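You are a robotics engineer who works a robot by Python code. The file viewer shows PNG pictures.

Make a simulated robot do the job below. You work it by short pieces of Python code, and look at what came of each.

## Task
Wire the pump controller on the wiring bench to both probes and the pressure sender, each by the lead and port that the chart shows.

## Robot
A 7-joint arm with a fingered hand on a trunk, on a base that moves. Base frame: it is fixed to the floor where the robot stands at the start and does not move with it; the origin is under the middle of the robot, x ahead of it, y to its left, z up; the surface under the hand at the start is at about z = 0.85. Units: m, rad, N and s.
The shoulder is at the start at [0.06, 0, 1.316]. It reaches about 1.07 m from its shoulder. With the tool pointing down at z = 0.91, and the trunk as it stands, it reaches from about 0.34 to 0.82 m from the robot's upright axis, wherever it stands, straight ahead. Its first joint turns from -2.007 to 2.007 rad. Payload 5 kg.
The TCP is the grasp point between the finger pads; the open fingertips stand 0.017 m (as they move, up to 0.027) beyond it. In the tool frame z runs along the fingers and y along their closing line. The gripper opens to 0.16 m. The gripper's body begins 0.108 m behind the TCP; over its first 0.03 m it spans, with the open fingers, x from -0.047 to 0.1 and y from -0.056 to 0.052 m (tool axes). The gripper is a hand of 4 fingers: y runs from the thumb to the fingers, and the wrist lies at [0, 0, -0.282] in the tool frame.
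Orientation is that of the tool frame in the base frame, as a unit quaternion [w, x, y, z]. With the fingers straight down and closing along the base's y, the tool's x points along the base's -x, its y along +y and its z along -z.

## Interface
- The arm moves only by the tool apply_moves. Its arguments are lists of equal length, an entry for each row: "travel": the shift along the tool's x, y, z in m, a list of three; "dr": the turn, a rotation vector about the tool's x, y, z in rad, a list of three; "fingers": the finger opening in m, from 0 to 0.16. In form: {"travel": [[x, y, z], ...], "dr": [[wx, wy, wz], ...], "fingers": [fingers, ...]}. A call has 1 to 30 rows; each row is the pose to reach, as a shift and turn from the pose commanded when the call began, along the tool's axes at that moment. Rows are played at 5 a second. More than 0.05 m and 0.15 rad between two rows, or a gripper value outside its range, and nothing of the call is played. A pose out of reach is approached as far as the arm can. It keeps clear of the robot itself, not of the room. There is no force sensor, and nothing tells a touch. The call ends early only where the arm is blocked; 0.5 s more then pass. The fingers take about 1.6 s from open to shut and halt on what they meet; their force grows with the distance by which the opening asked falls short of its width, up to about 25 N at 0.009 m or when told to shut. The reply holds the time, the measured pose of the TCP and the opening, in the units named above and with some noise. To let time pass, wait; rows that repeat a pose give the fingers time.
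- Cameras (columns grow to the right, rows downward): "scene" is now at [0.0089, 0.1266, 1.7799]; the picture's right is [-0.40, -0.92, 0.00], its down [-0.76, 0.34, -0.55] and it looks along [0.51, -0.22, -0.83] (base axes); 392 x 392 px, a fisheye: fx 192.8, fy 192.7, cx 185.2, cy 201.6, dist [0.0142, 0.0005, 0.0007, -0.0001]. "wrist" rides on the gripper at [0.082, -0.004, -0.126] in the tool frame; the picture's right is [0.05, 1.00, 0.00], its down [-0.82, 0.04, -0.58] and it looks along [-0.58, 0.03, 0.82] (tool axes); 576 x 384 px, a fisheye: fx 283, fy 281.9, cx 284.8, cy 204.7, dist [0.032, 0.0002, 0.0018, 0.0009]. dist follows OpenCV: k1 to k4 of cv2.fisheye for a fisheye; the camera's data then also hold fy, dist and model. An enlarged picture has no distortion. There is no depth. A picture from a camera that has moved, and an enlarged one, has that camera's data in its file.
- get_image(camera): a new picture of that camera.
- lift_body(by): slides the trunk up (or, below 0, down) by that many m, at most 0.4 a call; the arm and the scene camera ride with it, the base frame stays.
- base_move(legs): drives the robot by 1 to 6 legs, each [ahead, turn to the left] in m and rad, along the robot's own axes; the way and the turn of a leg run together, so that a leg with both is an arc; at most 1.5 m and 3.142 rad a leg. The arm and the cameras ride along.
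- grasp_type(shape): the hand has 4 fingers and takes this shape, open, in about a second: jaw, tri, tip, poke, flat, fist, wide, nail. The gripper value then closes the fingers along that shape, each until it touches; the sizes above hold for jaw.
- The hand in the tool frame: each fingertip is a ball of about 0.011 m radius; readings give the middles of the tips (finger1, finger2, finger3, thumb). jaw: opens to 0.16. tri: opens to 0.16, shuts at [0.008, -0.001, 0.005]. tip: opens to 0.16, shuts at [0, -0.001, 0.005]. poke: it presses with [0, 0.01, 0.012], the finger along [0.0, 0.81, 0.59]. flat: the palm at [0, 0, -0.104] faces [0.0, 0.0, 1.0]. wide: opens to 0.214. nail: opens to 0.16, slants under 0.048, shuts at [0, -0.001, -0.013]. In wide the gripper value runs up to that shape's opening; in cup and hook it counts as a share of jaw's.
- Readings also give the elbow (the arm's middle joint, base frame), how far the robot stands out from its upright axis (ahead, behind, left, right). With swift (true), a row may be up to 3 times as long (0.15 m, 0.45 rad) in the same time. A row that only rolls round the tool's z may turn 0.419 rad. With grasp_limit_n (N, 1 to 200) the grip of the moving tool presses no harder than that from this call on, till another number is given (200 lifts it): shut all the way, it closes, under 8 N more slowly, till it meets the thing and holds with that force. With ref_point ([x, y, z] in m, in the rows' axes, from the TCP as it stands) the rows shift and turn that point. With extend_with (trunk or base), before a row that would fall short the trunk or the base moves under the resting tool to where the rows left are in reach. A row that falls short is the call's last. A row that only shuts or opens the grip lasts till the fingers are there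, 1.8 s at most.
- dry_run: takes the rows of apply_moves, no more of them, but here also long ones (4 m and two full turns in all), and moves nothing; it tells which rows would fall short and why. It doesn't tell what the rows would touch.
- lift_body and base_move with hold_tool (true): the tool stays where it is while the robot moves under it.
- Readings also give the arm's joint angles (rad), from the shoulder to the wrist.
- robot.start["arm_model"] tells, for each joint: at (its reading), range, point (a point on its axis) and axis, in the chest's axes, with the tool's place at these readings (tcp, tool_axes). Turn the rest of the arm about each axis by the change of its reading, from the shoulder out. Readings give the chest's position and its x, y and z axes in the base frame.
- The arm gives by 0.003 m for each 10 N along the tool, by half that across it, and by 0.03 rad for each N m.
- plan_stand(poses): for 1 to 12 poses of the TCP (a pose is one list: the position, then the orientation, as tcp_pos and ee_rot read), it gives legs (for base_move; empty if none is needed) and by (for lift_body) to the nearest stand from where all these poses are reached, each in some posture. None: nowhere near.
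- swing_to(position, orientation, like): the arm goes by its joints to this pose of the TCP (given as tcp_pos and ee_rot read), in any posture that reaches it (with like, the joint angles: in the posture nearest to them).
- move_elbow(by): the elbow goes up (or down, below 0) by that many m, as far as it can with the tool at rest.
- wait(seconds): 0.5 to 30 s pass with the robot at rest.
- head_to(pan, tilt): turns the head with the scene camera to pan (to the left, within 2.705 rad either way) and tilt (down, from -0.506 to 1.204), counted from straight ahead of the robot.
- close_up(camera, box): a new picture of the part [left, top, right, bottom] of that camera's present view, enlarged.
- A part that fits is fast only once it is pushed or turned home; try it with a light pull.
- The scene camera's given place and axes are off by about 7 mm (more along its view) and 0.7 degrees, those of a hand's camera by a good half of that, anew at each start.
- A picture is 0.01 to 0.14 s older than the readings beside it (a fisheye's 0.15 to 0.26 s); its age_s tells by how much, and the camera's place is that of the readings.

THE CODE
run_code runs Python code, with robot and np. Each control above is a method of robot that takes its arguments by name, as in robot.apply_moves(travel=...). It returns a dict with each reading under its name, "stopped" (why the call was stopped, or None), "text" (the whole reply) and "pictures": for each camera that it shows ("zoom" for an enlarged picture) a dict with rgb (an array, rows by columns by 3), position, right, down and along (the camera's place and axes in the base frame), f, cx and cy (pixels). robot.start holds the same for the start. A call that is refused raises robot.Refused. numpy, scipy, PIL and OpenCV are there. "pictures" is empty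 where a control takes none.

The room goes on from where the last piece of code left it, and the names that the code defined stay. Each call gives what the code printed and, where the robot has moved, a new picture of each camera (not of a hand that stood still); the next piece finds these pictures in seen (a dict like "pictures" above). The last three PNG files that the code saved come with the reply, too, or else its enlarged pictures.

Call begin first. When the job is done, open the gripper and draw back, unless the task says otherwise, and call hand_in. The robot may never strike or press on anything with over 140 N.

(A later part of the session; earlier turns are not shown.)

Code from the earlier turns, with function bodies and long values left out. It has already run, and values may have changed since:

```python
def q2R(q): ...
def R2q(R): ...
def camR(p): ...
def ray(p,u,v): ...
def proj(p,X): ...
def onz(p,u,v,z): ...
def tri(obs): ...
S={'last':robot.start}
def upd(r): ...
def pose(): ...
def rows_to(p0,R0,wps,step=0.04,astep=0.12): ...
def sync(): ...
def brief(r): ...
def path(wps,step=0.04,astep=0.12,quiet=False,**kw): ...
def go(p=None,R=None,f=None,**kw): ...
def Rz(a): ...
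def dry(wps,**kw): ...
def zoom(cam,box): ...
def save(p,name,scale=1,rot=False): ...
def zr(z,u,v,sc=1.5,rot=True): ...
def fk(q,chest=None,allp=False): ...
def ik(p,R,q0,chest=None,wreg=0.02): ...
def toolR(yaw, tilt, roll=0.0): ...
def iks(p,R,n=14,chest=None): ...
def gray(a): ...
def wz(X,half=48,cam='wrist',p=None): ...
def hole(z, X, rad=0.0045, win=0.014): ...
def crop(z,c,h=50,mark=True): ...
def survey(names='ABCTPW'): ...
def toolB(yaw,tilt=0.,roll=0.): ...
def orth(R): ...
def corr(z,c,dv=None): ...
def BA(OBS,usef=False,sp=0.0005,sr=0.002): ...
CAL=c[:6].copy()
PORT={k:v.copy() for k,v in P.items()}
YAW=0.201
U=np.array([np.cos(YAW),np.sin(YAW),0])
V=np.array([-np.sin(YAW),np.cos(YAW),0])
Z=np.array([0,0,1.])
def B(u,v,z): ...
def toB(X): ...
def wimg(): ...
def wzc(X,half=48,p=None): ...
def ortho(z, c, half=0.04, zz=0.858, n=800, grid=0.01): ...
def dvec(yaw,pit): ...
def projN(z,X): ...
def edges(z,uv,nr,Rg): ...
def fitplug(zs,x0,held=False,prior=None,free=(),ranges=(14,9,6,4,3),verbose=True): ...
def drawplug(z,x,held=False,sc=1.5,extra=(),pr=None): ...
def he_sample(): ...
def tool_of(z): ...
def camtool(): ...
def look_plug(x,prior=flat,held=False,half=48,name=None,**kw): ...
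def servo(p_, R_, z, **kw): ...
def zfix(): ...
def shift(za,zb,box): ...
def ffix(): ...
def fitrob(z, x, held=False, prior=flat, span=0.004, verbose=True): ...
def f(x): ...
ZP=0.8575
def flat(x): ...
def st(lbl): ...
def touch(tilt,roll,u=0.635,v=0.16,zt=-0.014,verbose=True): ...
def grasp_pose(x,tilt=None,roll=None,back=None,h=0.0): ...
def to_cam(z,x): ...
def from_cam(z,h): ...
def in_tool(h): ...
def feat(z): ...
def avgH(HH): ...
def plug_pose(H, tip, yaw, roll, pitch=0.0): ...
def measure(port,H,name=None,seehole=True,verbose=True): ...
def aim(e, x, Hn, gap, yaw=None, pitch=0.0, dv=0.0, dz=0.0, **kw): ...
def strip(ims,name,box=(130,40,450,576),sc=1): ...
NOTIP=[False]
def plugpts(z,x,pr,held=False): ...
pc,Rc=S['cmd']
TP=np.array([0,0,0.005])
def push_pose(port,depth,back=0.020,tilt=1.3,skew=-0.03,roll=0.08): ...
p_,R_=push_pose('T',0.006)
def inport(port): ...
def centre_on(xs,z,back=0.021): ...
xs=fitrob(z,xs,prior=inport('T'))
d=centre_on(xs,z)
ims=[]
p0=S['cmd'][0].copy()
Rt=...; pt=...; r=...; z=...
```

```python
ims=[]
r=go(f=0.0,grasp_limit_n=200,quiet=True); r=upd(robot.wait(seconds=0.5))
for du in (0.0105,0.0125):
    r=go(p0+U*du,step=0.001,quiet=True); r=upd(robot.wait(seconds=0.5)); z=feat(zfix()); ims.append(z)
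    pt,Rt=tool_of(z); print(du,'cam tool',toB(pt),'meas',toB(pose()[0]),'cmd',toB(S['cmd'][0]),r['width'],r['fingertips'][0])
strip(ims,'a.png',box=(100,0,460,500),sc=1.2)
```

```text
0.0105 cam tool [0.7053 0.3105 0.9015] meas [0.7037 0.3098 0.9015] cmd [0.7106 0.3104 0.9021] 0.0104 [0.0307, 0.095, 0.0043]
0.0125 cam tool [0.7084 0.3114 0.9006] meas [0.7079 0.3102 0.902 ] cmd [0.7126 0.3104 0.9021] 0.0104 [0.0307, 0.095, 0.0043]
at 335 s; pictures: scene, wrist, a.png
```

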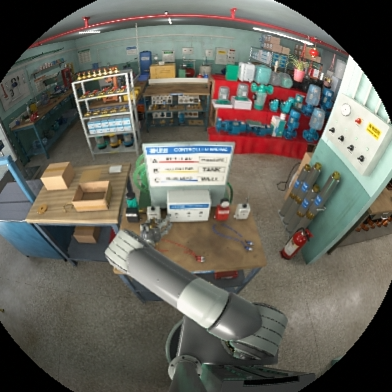

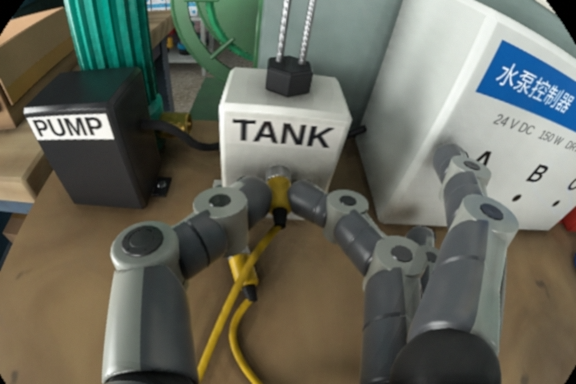

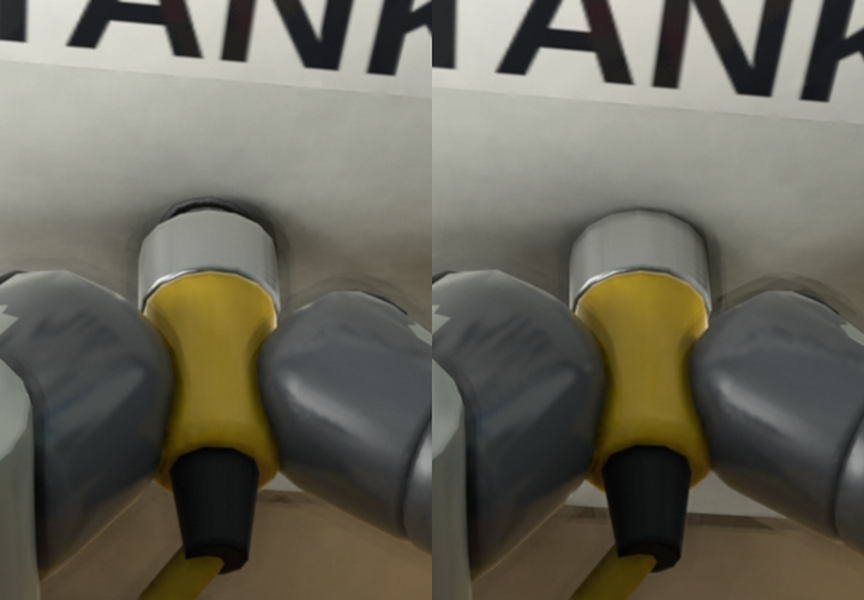

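```python
ims=[]
for du in (0.014,0.008,0.006,0.008):
    r=go(p0+U*du,step=0.001,quiet=True); r=upd(robot.wait(seconds=0.5)); z=feat(zfix()); ims.append(z)
    pt,Rt=tool_of(z); print(du,'cam tool',toB(pt),'meas',toB(pose()[0]),'cmd',toB(S['cmd'][0]),r['width'])
strip(ims,'a.png',box=(130,0,430,500),sc=1)
r=go(f=0.026,quiet=True); upd(robot.wait(seconds=0.8))
r=go(S['cmd'][0]+Z*0.035-U*0.005,step=0.008,quiet=True)
r=go(B(0.68,0.325,0.95),toolR(YAW,0.62,0.0),0.04,step=0.02,astep=0.07); upd(robot.wait(seconds=0.8))
z=feat(wzc(PORT['T']-U*0.01)); xs=fitrob(z,np.r_[PORT['T'],YAW,0],prior=inport('T')); save(drawplug(z,xs),'b.png')
```

```text
0.014 cam tool [0.7084 0.3116 0.9004] meas [0.7079 0.3104 0.9018] cmd [0.7141 0.3104 0.9021] 0.0104
0.008 cam tool [0.708  0.3094 0.9017] meas [0.7075 0.3102 0.9023] cmd [0.7081 0.3104 0.9021] 0.0103
0.006 cam tool [0.7079 0.3094 0.9017] meas [0.7074 0.3102 0.9023] cmd [0.7061 0.3104 0.9021] 0.0103
0.008 cam tool [0.708  0.3094 0.9019] meas [0.7075 0.3103 0.9025] cmd [0.7081 0.3104 0.9021] 0.0103
t 345.7 pos [0.6007 0.4547 0.9498] err(mm) [-0.7  0.5 -0.2] rot err [-0.006  0.001 -0.005] w 0.0391 stopped None
shoulder(uvz) [0.7333 0.3111 0.9003] yaw-bench 0.023 pitch 0.000 med res 0.49 n 62 sd [0.  0.1 0.  2.8 1. ] {}
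at 346 s; pictures: scene, wrist, a.png, b.png
```

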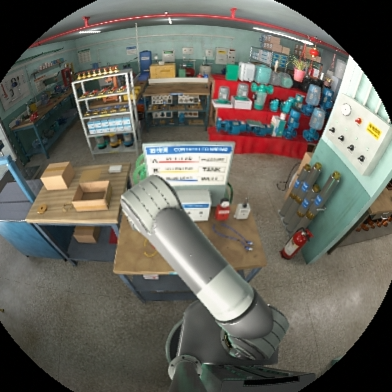

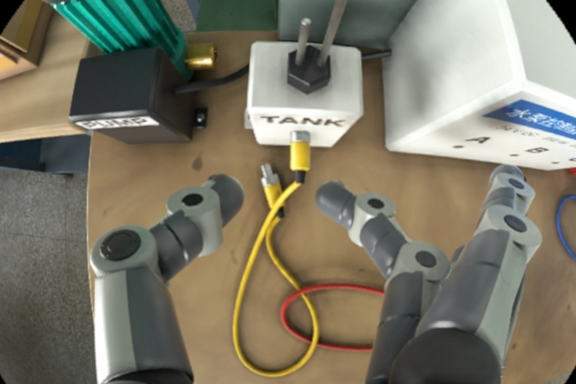

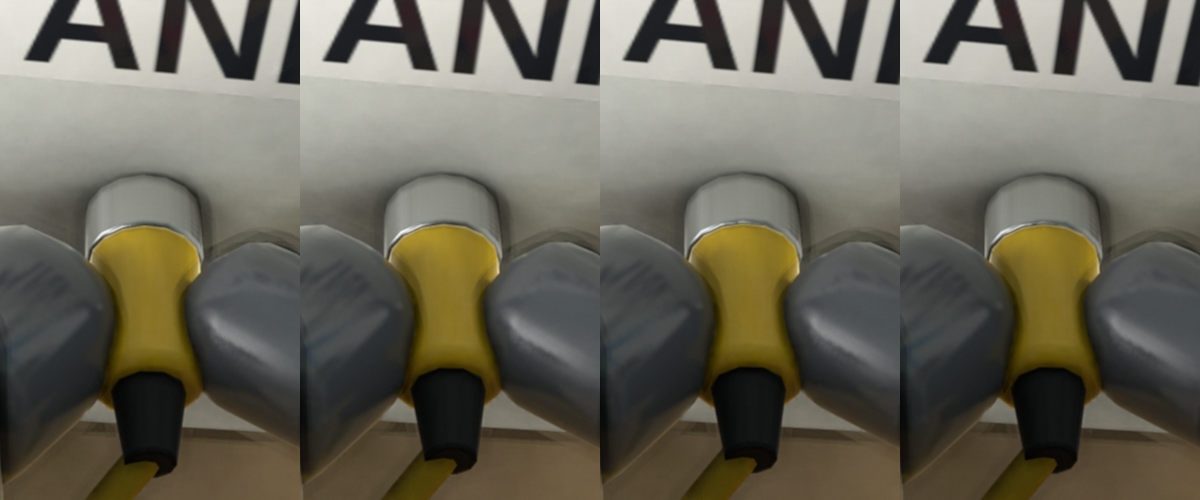

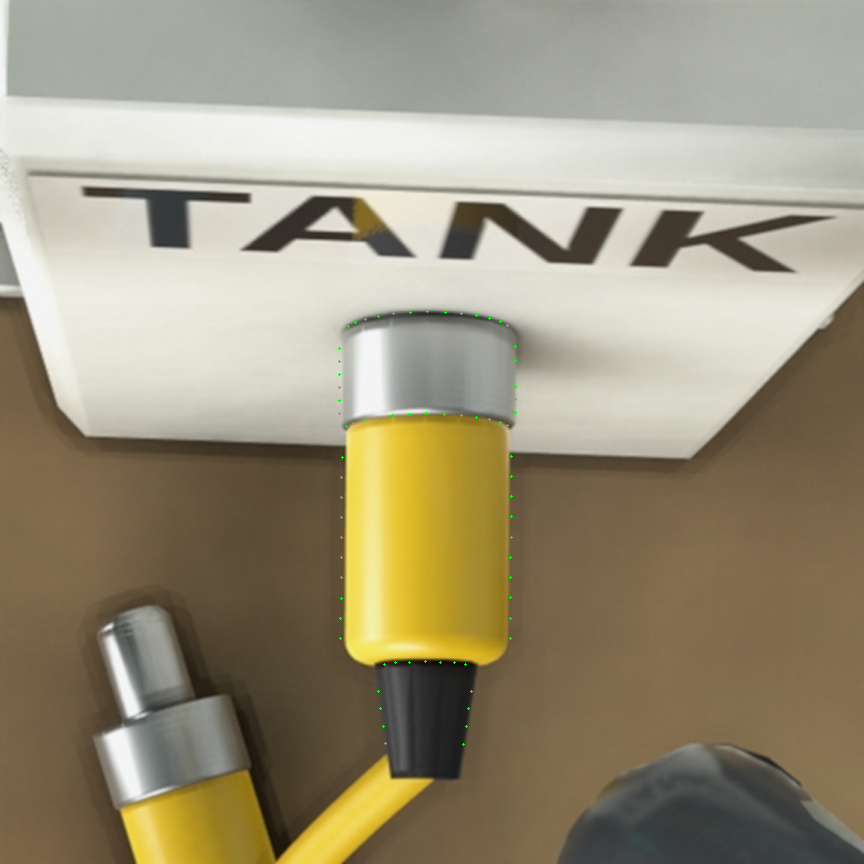

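```python
r=go(B(0.63,0.335,0.95),toolR(YAW,0.75,0.0),0.10,step=0.02,astep=0.07); upd(robot.wait(seconds=0.8))
pa=wimg(); za=corr(zoom('wrist',[170,70,400,300]),CAL)
r=go(B(0.63,0.27,0.95),toolR(YAW+0.7,1.1,0.0),step=0.02,astep=0.07); upd(robot.wait(seconds=0.8))
pb=wimg(); zb=corr(zoom('wrist',[150,100,400,350]),CAL)
save(ortho(za,[0.64,0.32],half=0.09,zz=0.857,grid=0.02),'a.png'); save(za,'b.png',1.5); save(zb,'c.png',1.5)
```

```text
t 347.5 pos [0.5516 0.4553 0.9508] err(mm) [1.2 1.3 0.8] rot err [-0.002  0.001  0.001] w 0.0982 stopped None
t 351.1 pos [0.5635 0.3888 0.9492] err(mm) [ 0.1 -1.5 -0.8] rot err [ 0.     0.002 -0.   ] w 0.0987 stopped None
at 352 s; pictures: scene, wrist, a.png, b.png, c.png
```

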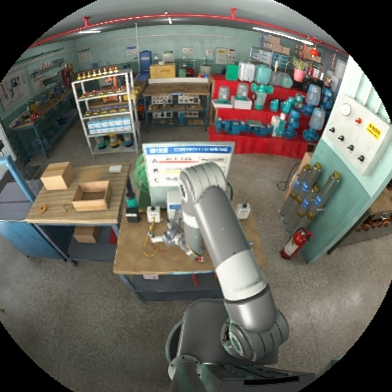

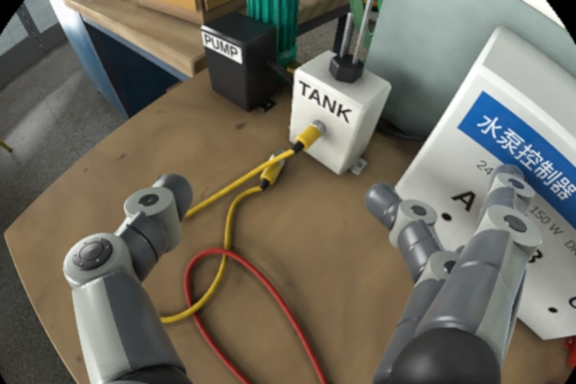

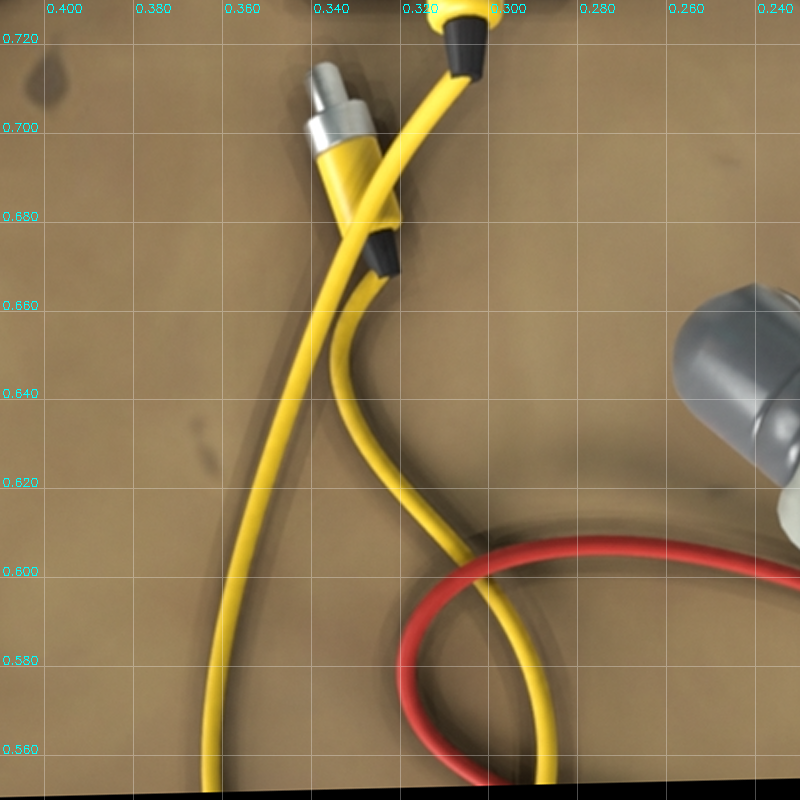

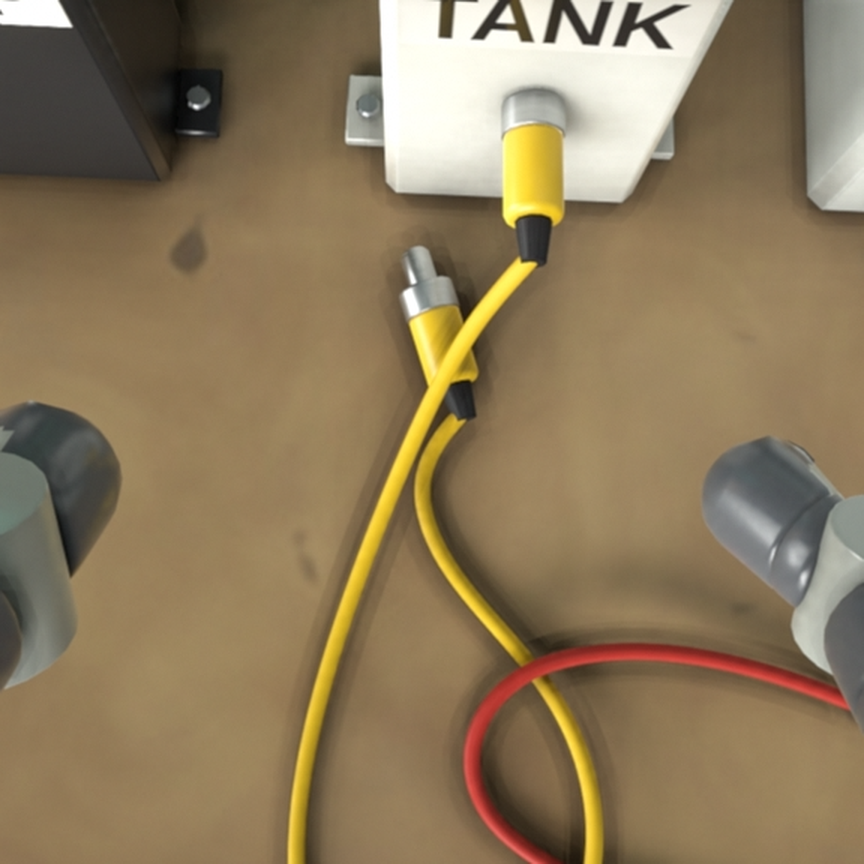

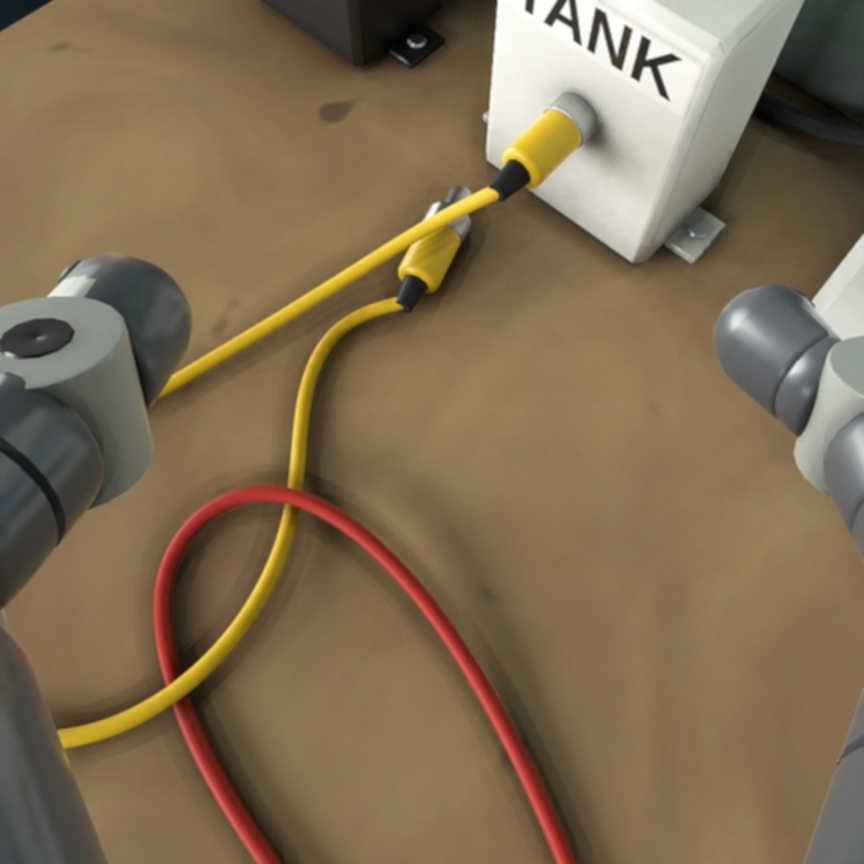

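```python
def px(z,u,v,sc=1.5): return (u+.5)/sc-.5,(v+.5)/sc-.5
def curve3(za,pa_,zb,pb_):
    pb_=np.array(pb_,float); t=np.linspace(0,len(pb_)-1,400); cb=np.stack([np.interp(t,range(len(pb_)),pb_[:,i]) for i in (0,1)],1); out=[]
    for u,v in pa_:
        best=min((tri([(za,*px(za,u,v)),(zb,*px(zb,*c))]) for c in cb[::3]),key=lambda r:np.abs(r[1]).sum()); out.append(toB(best[0])); print(out[-1],best[1])
    return out
_=curve3(za,[(527,266),(470,335),(425,415),(385,510),(345,620)],zb,[(495,195),(420,230),(340,283),(250,337),(165,387)])
NOTIP[0]=False
y1=fitrob(feat(za),np.r_[B(0.704,0.334,ZP),YAW+0.33,0],prior=flat)
r=go(B(0.62,0.30,0.95),toolR(YAW,0.8,0.15),step=0.02,astep=0.07,quiet=True)
r=upd(robot.grasp_type(shape='nail')); S['f']=0.16; upd(robot.wait(seconds=1.0)); go(f=0.046,quiet=True)
c=y1[:3]-dvec(y1[3],0)*0.021; xg=np.r_[c+U*0.021,YAW,0]
p_,R_=grasp_pose(xg,back=0.021,h=0.0); print(toB(p_))
r=go(p_+Z*0.045-U*0.015,R_,step=0.015); upd(robot.wait(seconds=0.6))
pt,Rt=camtool(); print([np.round(toB(pt+Rt@np.array(ft)),4) for ft in S['last']['fingertips']])
save(zoom('wrist',[170,90,400,320]),'a.png',1.5)
```

```text
[0.6963 0.3113 0.8937] [array([-0.1,  0.2]), array([ 0.2, -0.1])]
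[0.6829 0.3235 0.8817] [array([-0.1,  0.3]), array([ 0.2, -0.2])]
[0.6656 0.3336 0.8694] [array([ 0.1, -0.3]), array([-0.3,  0.2])]
[0.6419 0.3432 0.8603] [array([ 0., -0.]), array([-0.,  0.])]
[0.6129 0.3528 0.854 ] [array([-0.1,  0.3]), array([ 0.3, -0.1])]
shoulder(uvz) [0.7037 0.3346 0.8575] yaw-bench 0.306 pitch 0.000 med res 0.26 n 87 sd [0.1 0.1 0.  4.7 0.5] {}
[0.693  0.3269 0.8569]
t 360.8 pos [0.5994 0.4547 0.9035] err(mm) [ 0.3 -1.   1.6] rot err [-0.009  0.001 -0.002] w 0.047 stopped None
[array([0.6878, 0.2101, 0.9526]), array([0.6692, 0.2965, 0.9154]), array([0.6463, 0.2033, 0.9093]), array([0.6672, 0.3655, 0.9059])]
at 361 s; pictures: scene, wrist, a.png
```

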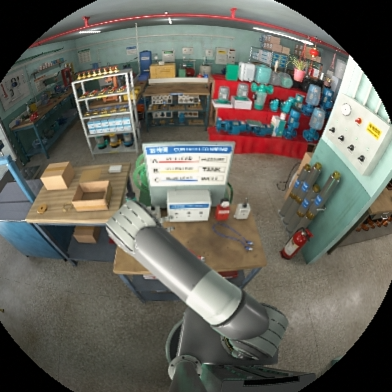

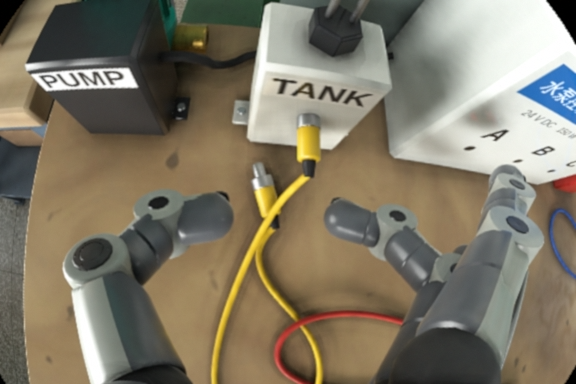

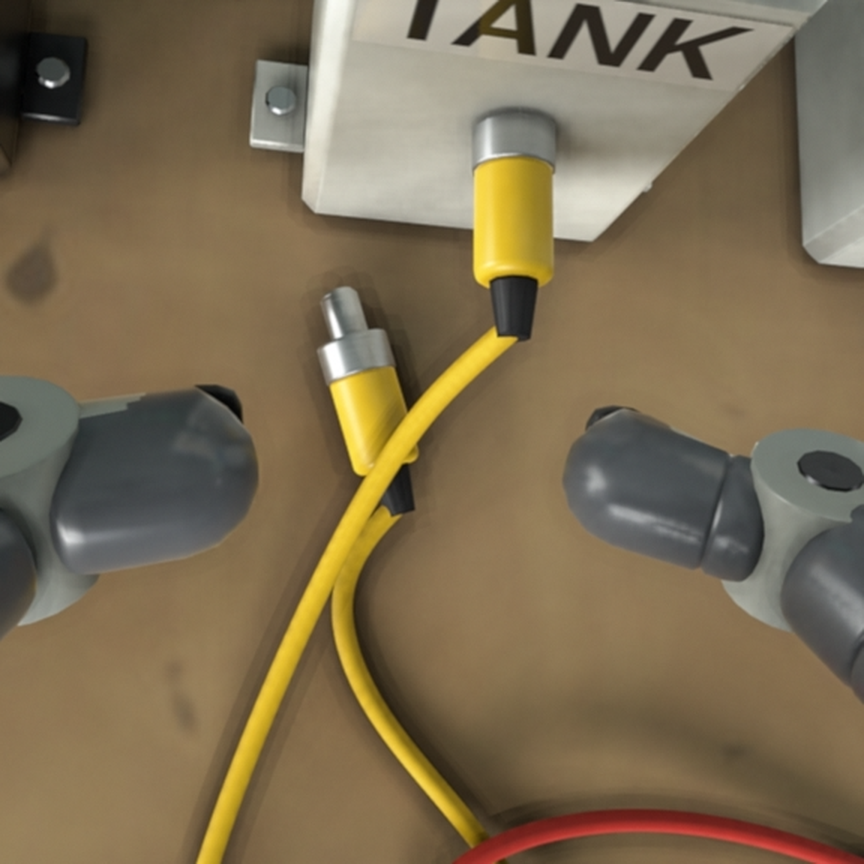

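```python
z=wimg(); pt,Rt=tool_of(z); off=S['cmd'][0]-pt; print(toB(off))
r=path([(p_+Z*0.006-U*0.012,R_),(p_+Z*0.002,R_)],step=0.006); upd(robot.wait(seconds=0.5))
BOX=[212,130,352,270]
z0=zfix()
r=go(f=0.03,quiet=True); r=go(p_+Z*0.0005,f=0.024,quiet=True); upd(robot.wait(seconds=0.5)); z1=zfix()
r=go(f=0.0,grasp_limit_n=3); r=upd(robot.wait(seconds=1.0)); print(r['width'],r['fingertips']); z2=zfix()
strip([z0,z1,z2],'a.png',box=(0,0,576,576))
```

```text
[ 0.0009 -0.0009 -0.0001]
t 363.6 pos [0.616  0.4575 0.859 ] err(mm) [ 2.3 -1.1  0.1] rot err [-0.009  0.001 -0.002] w 0.047 stopped None
t 368.3 pos [0.6147 0.4595 0.8574] err(mm) [ 1.   0.9 -0. ] rot err [-0.005  0.    -0.   ] w 0.0052 stopped None
0.0052 [[0.0292, 0.1142, -0.006], [0.0012, 0.0122, -0.0112], [-0.0297, 0.113, -0.0057], [-0.0001, -0.0185, -0.0139]]
at 369 s; pictures: scene, wrist, a.png
```

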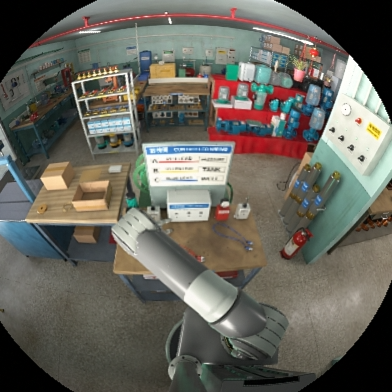

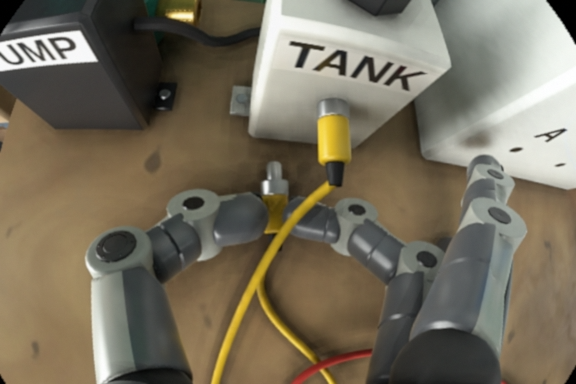

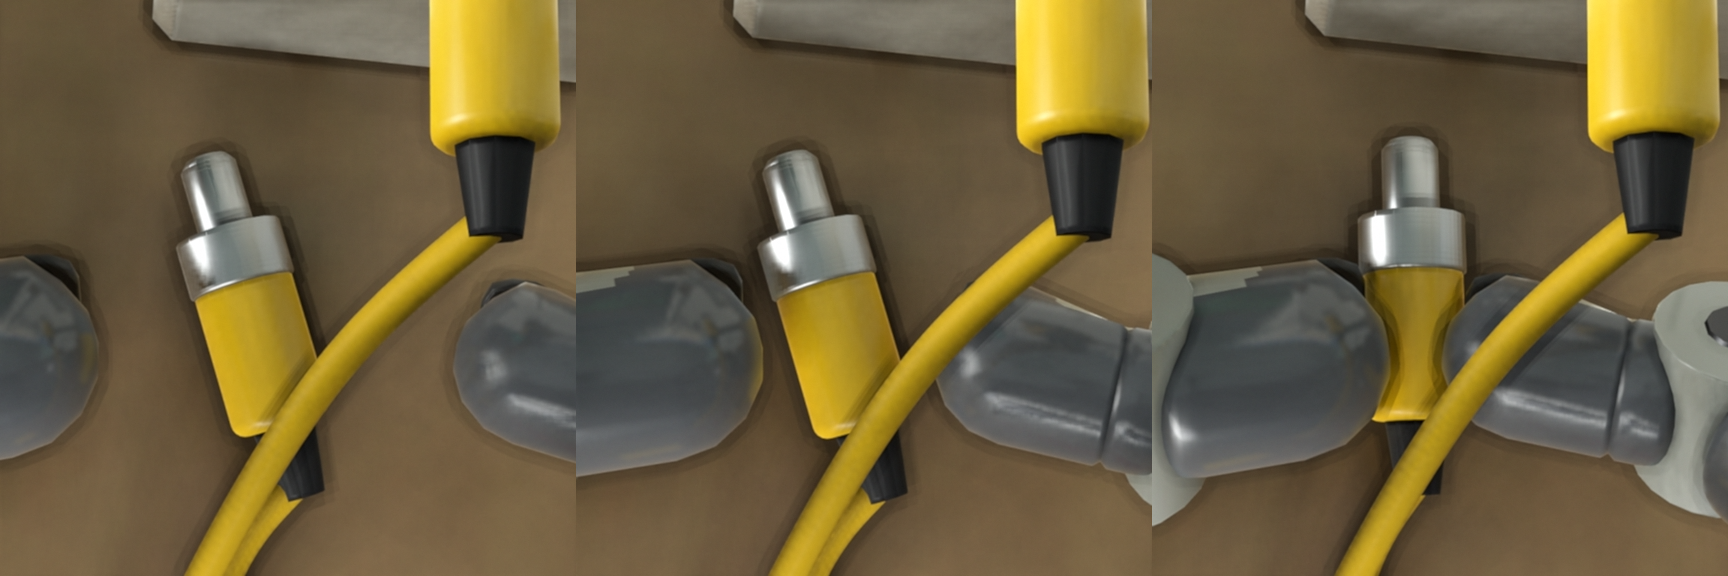

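```python
pc=S['cmd'][0].copy()
r=go(pc+Z*0.005-U*0.004,step=0.003,grasp_limit_n=5,quiet=True)
r=go(pc+Z*0.005-U*0.015-V*0.035,step=0.006); upd(robot.wait(seconds=0.5)); a=wimg()
r=go(pc+Z*0.005-U*0.015-V*0.075,step=0.006); upd(robot.wait(seconds=0.5)); save(a,'a.png')
```

```text
t 372.1 pos [0.6056 0.4222 0.8646] err(mm) [-0.4  0.8  2.2] rot err [-0.016 -0.001  0.006] w 0.0044 stopped None
t 374.3 pos [0.6154 0.384  0.8643] err(mm) [1.4 1.8 1.9] rot err [-0.015  0.001  0.002] w 0.0044 stopped None
at 375 s; pictures: scene, wrist, a.png
```

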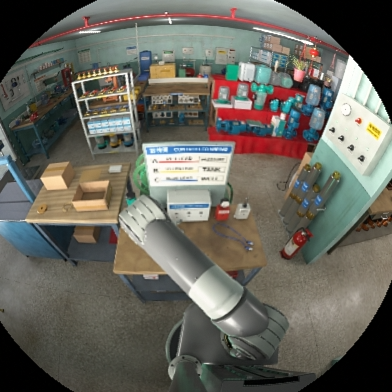

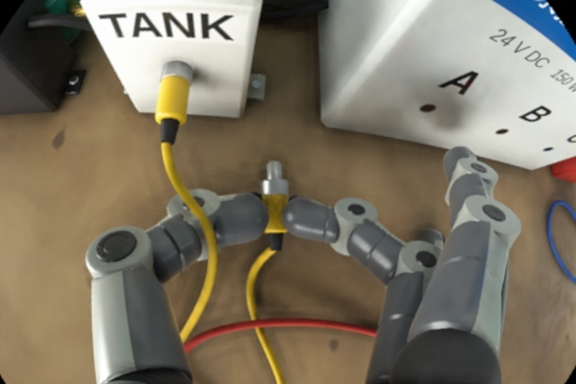

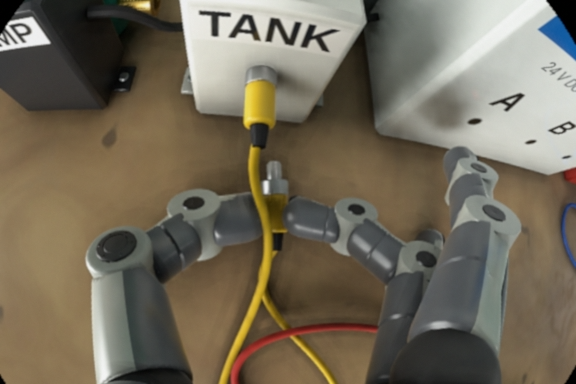

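```python
r=go(pc+Z*0.010-U*0.015-V*0.078,step=0.004,grasp_limit_n=3,quiet=True)
r=go(pc+Z*0.010-U*0.015-V*0.14,step=0.006); 
r=go(pc+Z*0.001-U*0.015-V*0.14,step=0.003); upd(robot.wait(seconds=0.5)); save(wimg(),'a.png')
r=go(f=0.024,quiet=True); upd(robot.wait(seconds=0.5))
r=go(S['cmd'][0]+Z*0.02,step=0.005,quiet=True); upd(robot.wait(seconds=0.3)); save(wimg(),'b.png')
r=go(S['cmd'][0]+Z*0.008,f=0.11,quiet=True); upd(robot.wait(seconds=1.5))
```

```text
t 378.5 pos [0.6273 0.3186 0.8687] err(mm) [0.3 0.1 1.3] rot err [-0.007 -0.    -0.001] w 0.0043 stopped None
t 379.6 pos [0.628  0.3188 0.8594] err(mm) [1.  0.3 1. ] rot err [-0.009 -0.    -0.   ] w 0.0042 stopped None
Traceback (most recent call last):
  File "code56", line 6, in <module>
    r=go(S['cmd'][0]+Z*0.02,step=0.005,quiet=True); upd(robot.wait(seconds=0.3)); save(wimg(),'b.png')
                                                        ~~~~~~~~~~^^^^^^^^^^^^^
Refused: 0.3 is not a number from 0.5 to 30
at 385 s; pictures: scene, wrist, a.png
```

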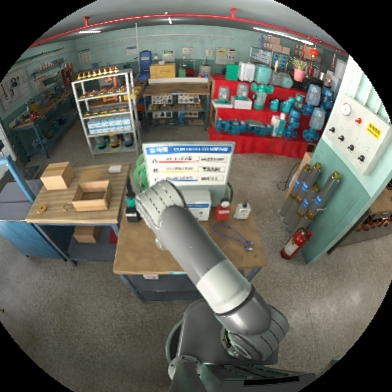

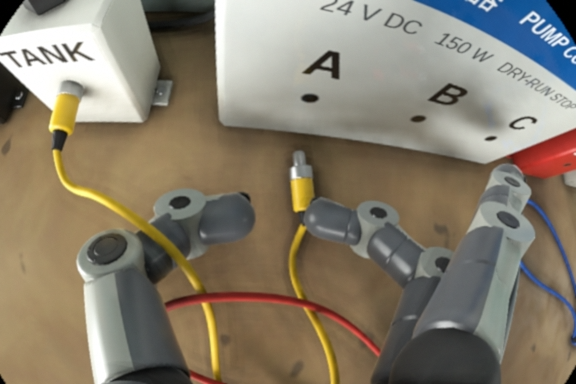

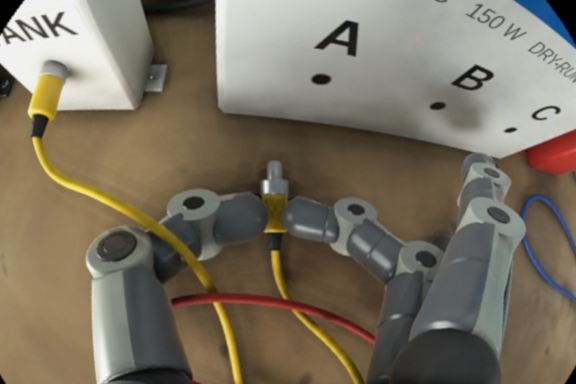

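```python
r=go(S['cmd'][0]+Z*0.005+V*0.04,step=0.008,quiet=True); upd(robot.wait(seconds=0.5)); save(wimg(),'a.png')
r=go(f=0.14,quiet=True,grasp_limit_n=200); upd(robot.wait(seconds=1.5))
```

```text
at 391 s; pictures: scene, wrist, a.png
```

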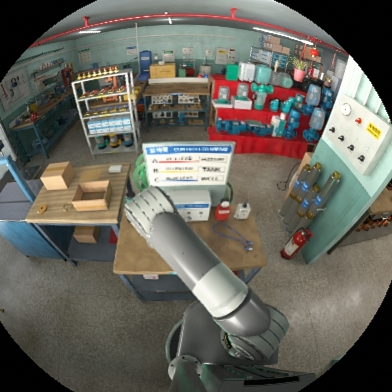

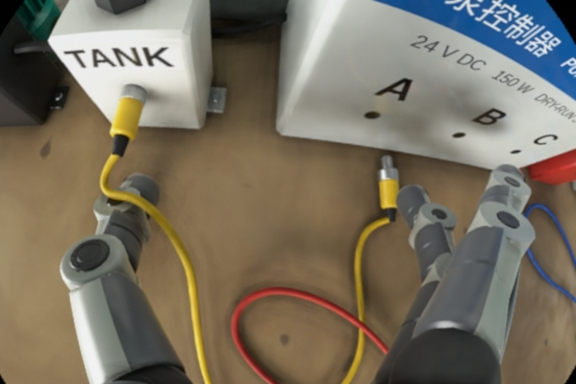

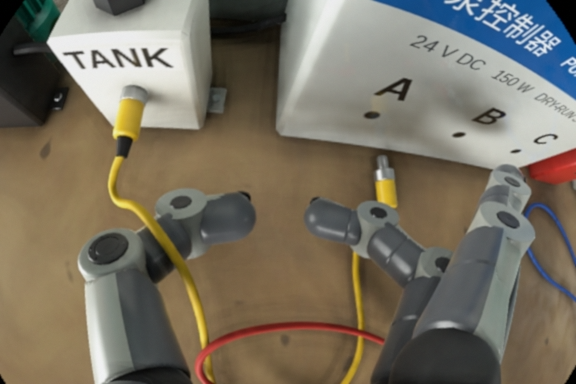

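```python
r=go(S['cmd'][0]-U*0.03+V*0.02,step=0.008,quiet=True); upd(robot.wait(seconds=0.8)); save(wimg(),'a.png')
r=go(S['cmd'][0]-U*0.01+V*0.01+Z*0.02,step=0.008,quiet=True); upd(robot.wait(seconds=0.8))
```

```text
at 395 s; pictures: scene, wrist, a.png
```

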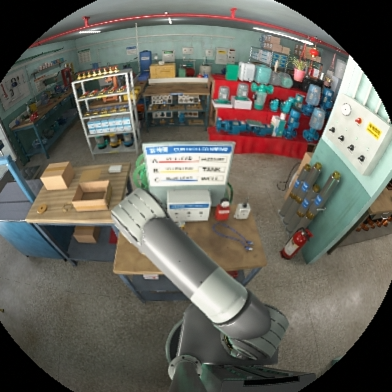

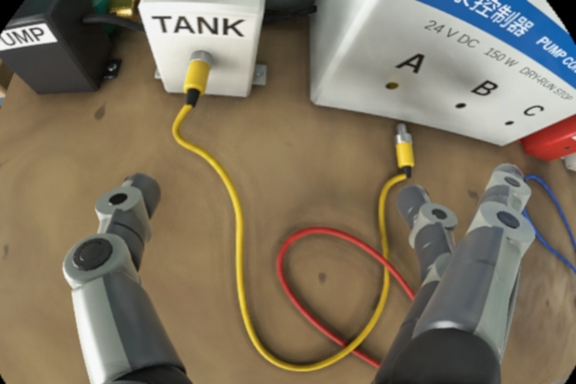

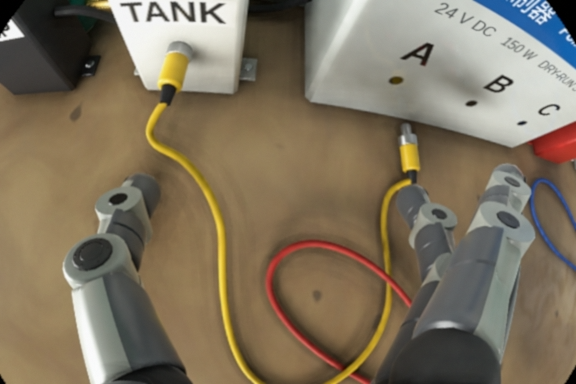

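```python
r=go(S['cmd'][0]+Z*0.04,step=0.015,quiet=True)
r=go(B(0.63,0.13,0.97),toolR(YAW,0.75,0.0),step=0.025,astep=0.07,quiet=True); upd(robot.wait(seconds=0.8))
p=wimg(); save(ortho(p,[0.60,0.12],half=0.2,zz=0.855,grid=0.05),'a.png')
```

```text
at 398 s; pictures: scene, wrist, a.png
```

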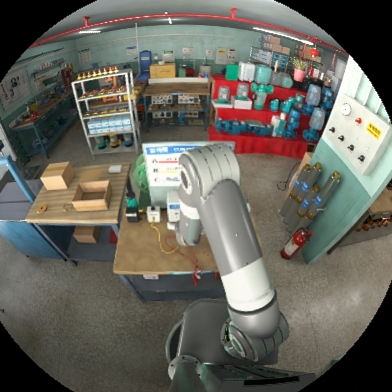

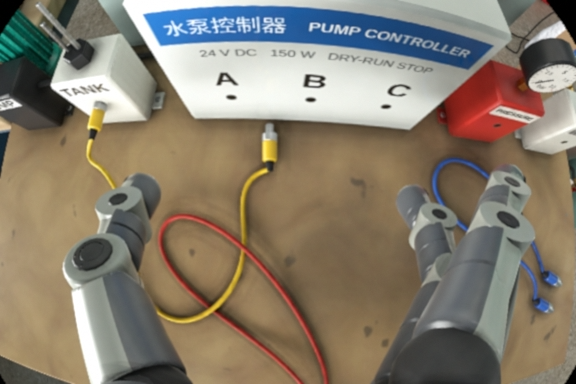

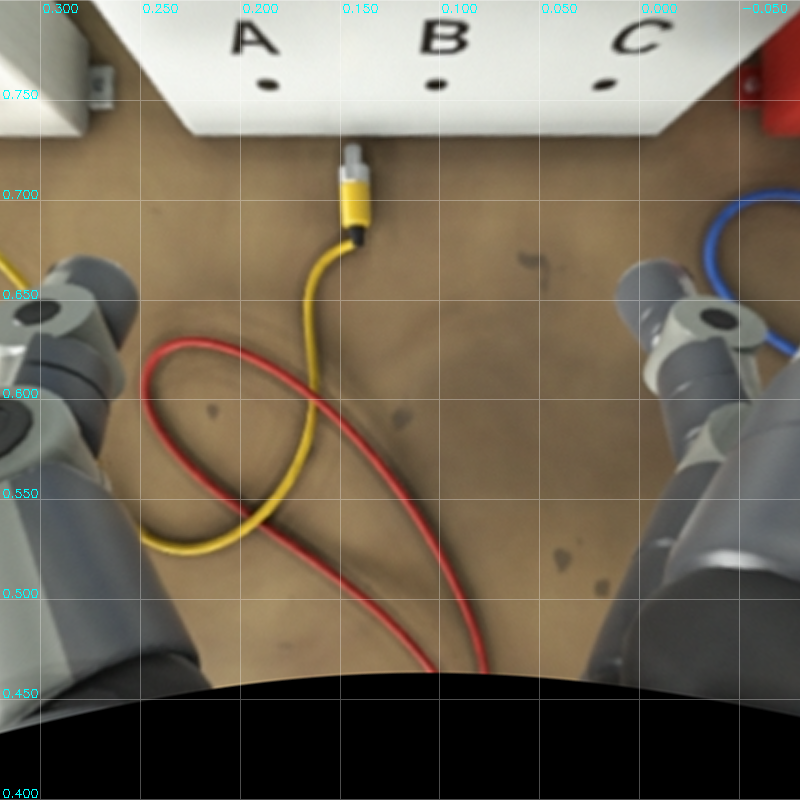

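```python
save(zoom('scene',[160,235,230,305]),'a.png',2)
upd(robot.wait(seconds=2.0))
save(zoom('scene',[160,235,230,305]),'b.png',2)
```

```text
at 400 s; pictures: scene, wrist, a.png, b.png
```

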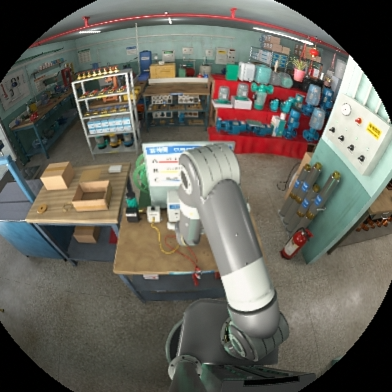

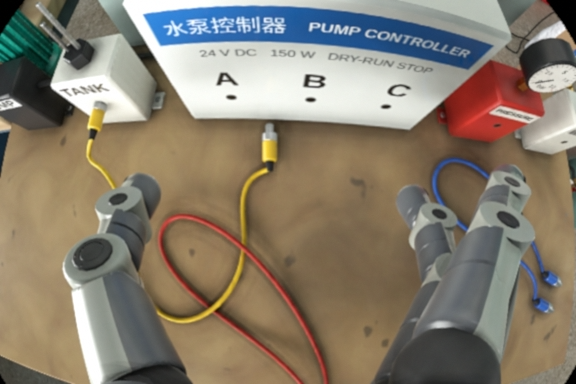

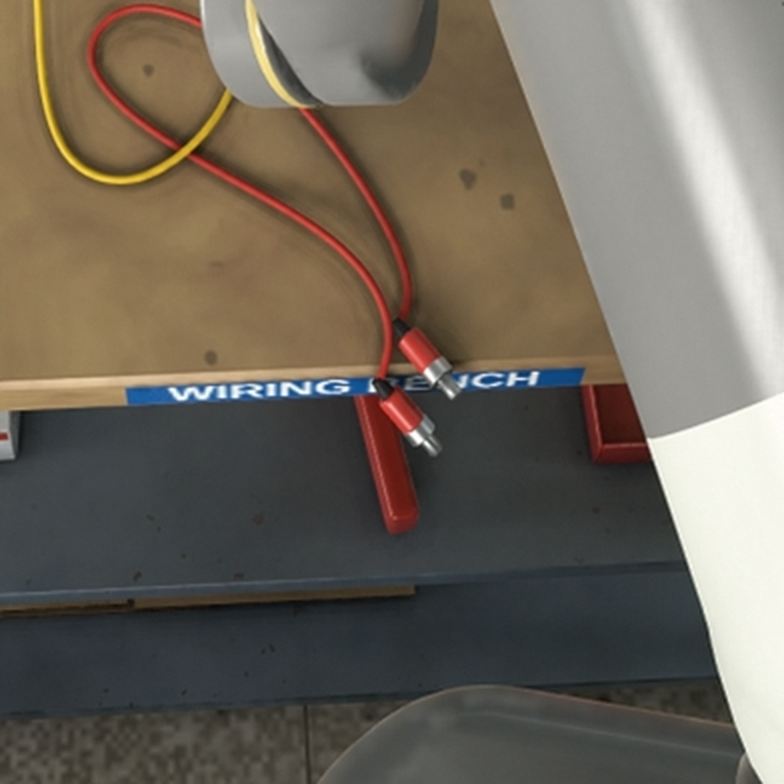

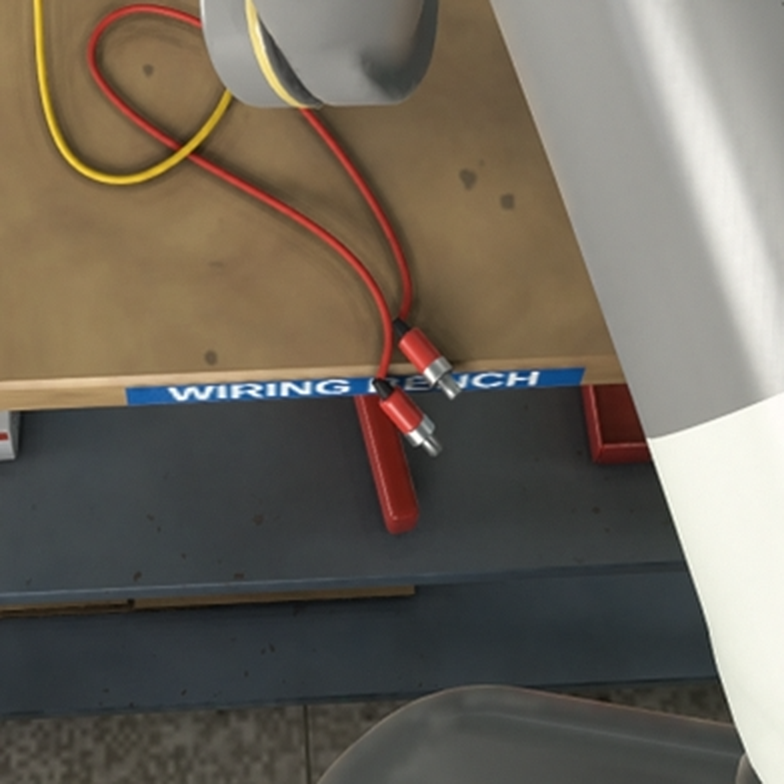

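```python
wps=[(B(0.50,0.08,0.99),toolR(YAW,0.4)),(B(0.45,0.07,0.96),toolR(YAW,0.25))]
print(dry(wps))
r=path(wps,step=0.025,astep=0.07); upd(robot.wait(seconds=0.8)); print(r['joint angles'],r['elbow'])
p=wimg(); za=wzc(B(0.41,0.07,0.855),70,p)
save(ortho(za,[0.41,0.07],half=0.06,zz=ZP,grid=0.01),'a.png')
r=go(B(0.46,0.00,0.96),toolR(YAW,0.3,-0.25),step=0.025,astep=0.07); upd(robot.wait(seconds=0.8))
zb=wzc(B(0.41,0.07,0.855),70)
save(ortho(zb,[0.41,0.07],half=0.06,zz=ZP,grid=0.01),'b.png')
```

```text
every row is in reach
fingertips at the last pose, as now bent (base frame): [[0.478, 0.042, 0.982], [0.446, 0.08, 0.954], [0.421, 0.029, 0.968], [0.412, 0.239, 0.957]]
t 402.6 pos [0.4278 0.1578 0.9608] err(mm) [ 0.8 -0.6  0.8] rot err [-0.003 -0.     0.003] w 0.1406 stopped None
[-0.492, 0.574, -0.045, 2.442, 0.372, -0.141, 1.52] [0.2751, 0.1122, 1.6198]
t 404.8 pos [0.4508 0.0909 0.9617] err(mm) [ 0.1 -0.9  1.7] rot err [-0.004 -0.001  0.004] w 0.1406 stopped None
at 406 s; pictures: scene, wrist, a.png, b.png
```

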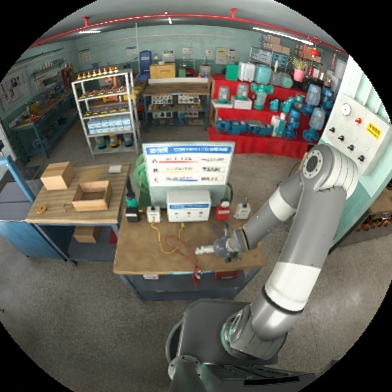

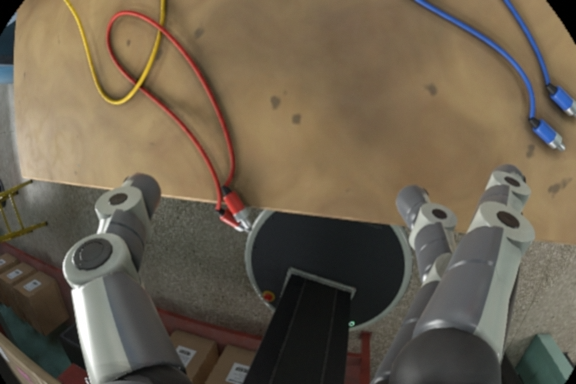

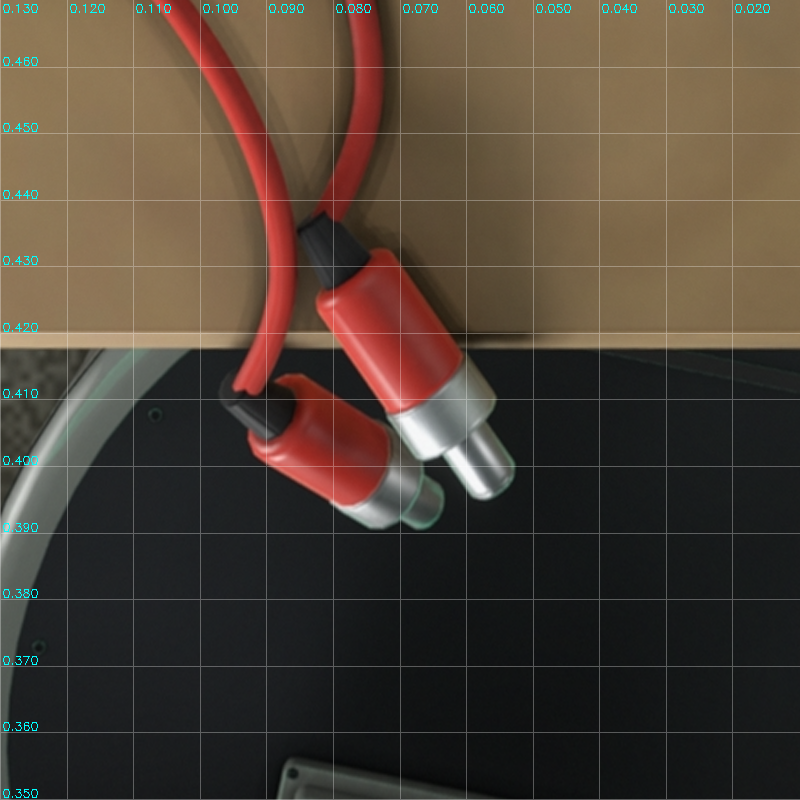

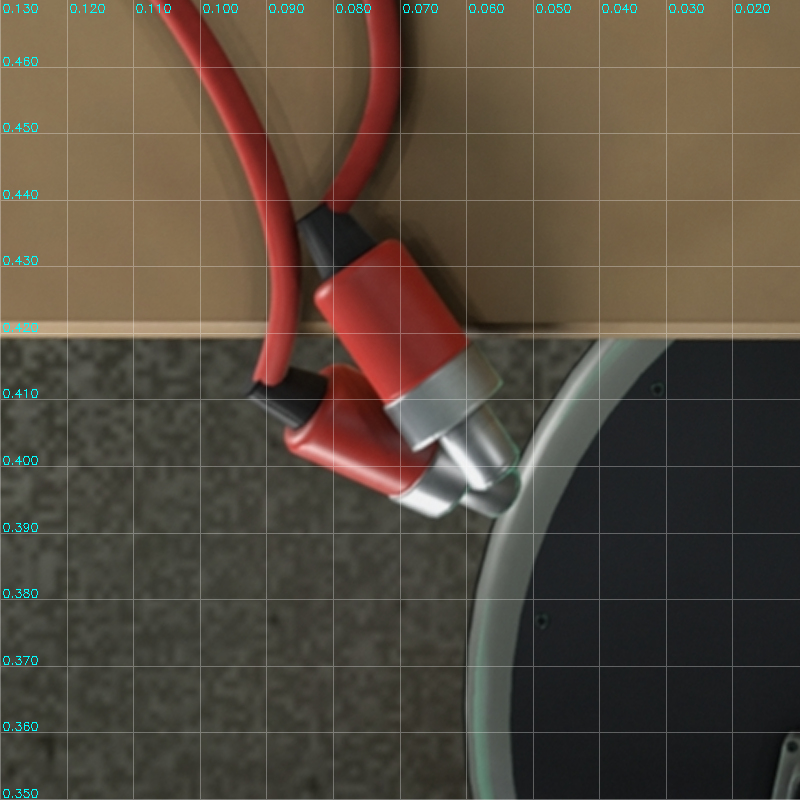

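```python
feat(za); feat(zb)
rfa=fitrob(za,np.r_[B(0.4035,0.0625,ZP),YAW-2.56,0],prior=flat); rfb=fitrob(zb,np.r_[B(0.4055,0.0615,ZP),YAW-2.56,0],prior=flat)
print(tri([(za,*proj(za,rfa[:3])),(zb,*proj(zb,rfb[:3]))]))
def o2p(z,u,v): return (z,*proj(z,B(u,v,ZP)))
tipn=tri([o2p(za,0.3940,0.0665),o2p(zb,0.3950,0.0545)]); bootn=tri([o2p(za,0.4105,0.0945),o2p(zb,0.4125,0.0915)])
print(toB(tipn[0]),tipn[1],toB(bootn[0]),bootn[1],np.linalg.norm(tipn[0]-bootn[0]))
save(drawplug(za,rfa),'a.png')
```

```text
shoulder(uvz) [0.406  0.0616 0.8575] yaw-bench -2.529 pitch 0.000 med res 0.49 n 88 sd [0.1 0.1 0.  2.9 0.5] {}
shoulder(uvz) [0.4073 0.0611 0.8575] yaw-bench -2.532 pitch -0.000 med res 0.51 n 85 sd [0.1 0.1 0.  4.2 0.5] {}
(array([0.3858, 0.1414, 0.8566]), [array([ 0. , -2.5]), array([-0.2,  2.3])])
[0.3802 0.066  0.8262] [array([-0. , -0.7]), array([-0.1,  0.7])] [0.4089 0.0952 0.8507] [array([ 0. , -3.7]), array([-0.3,  3.3])] 0.04771941338861181
at 406 s; pictures: a.png
```

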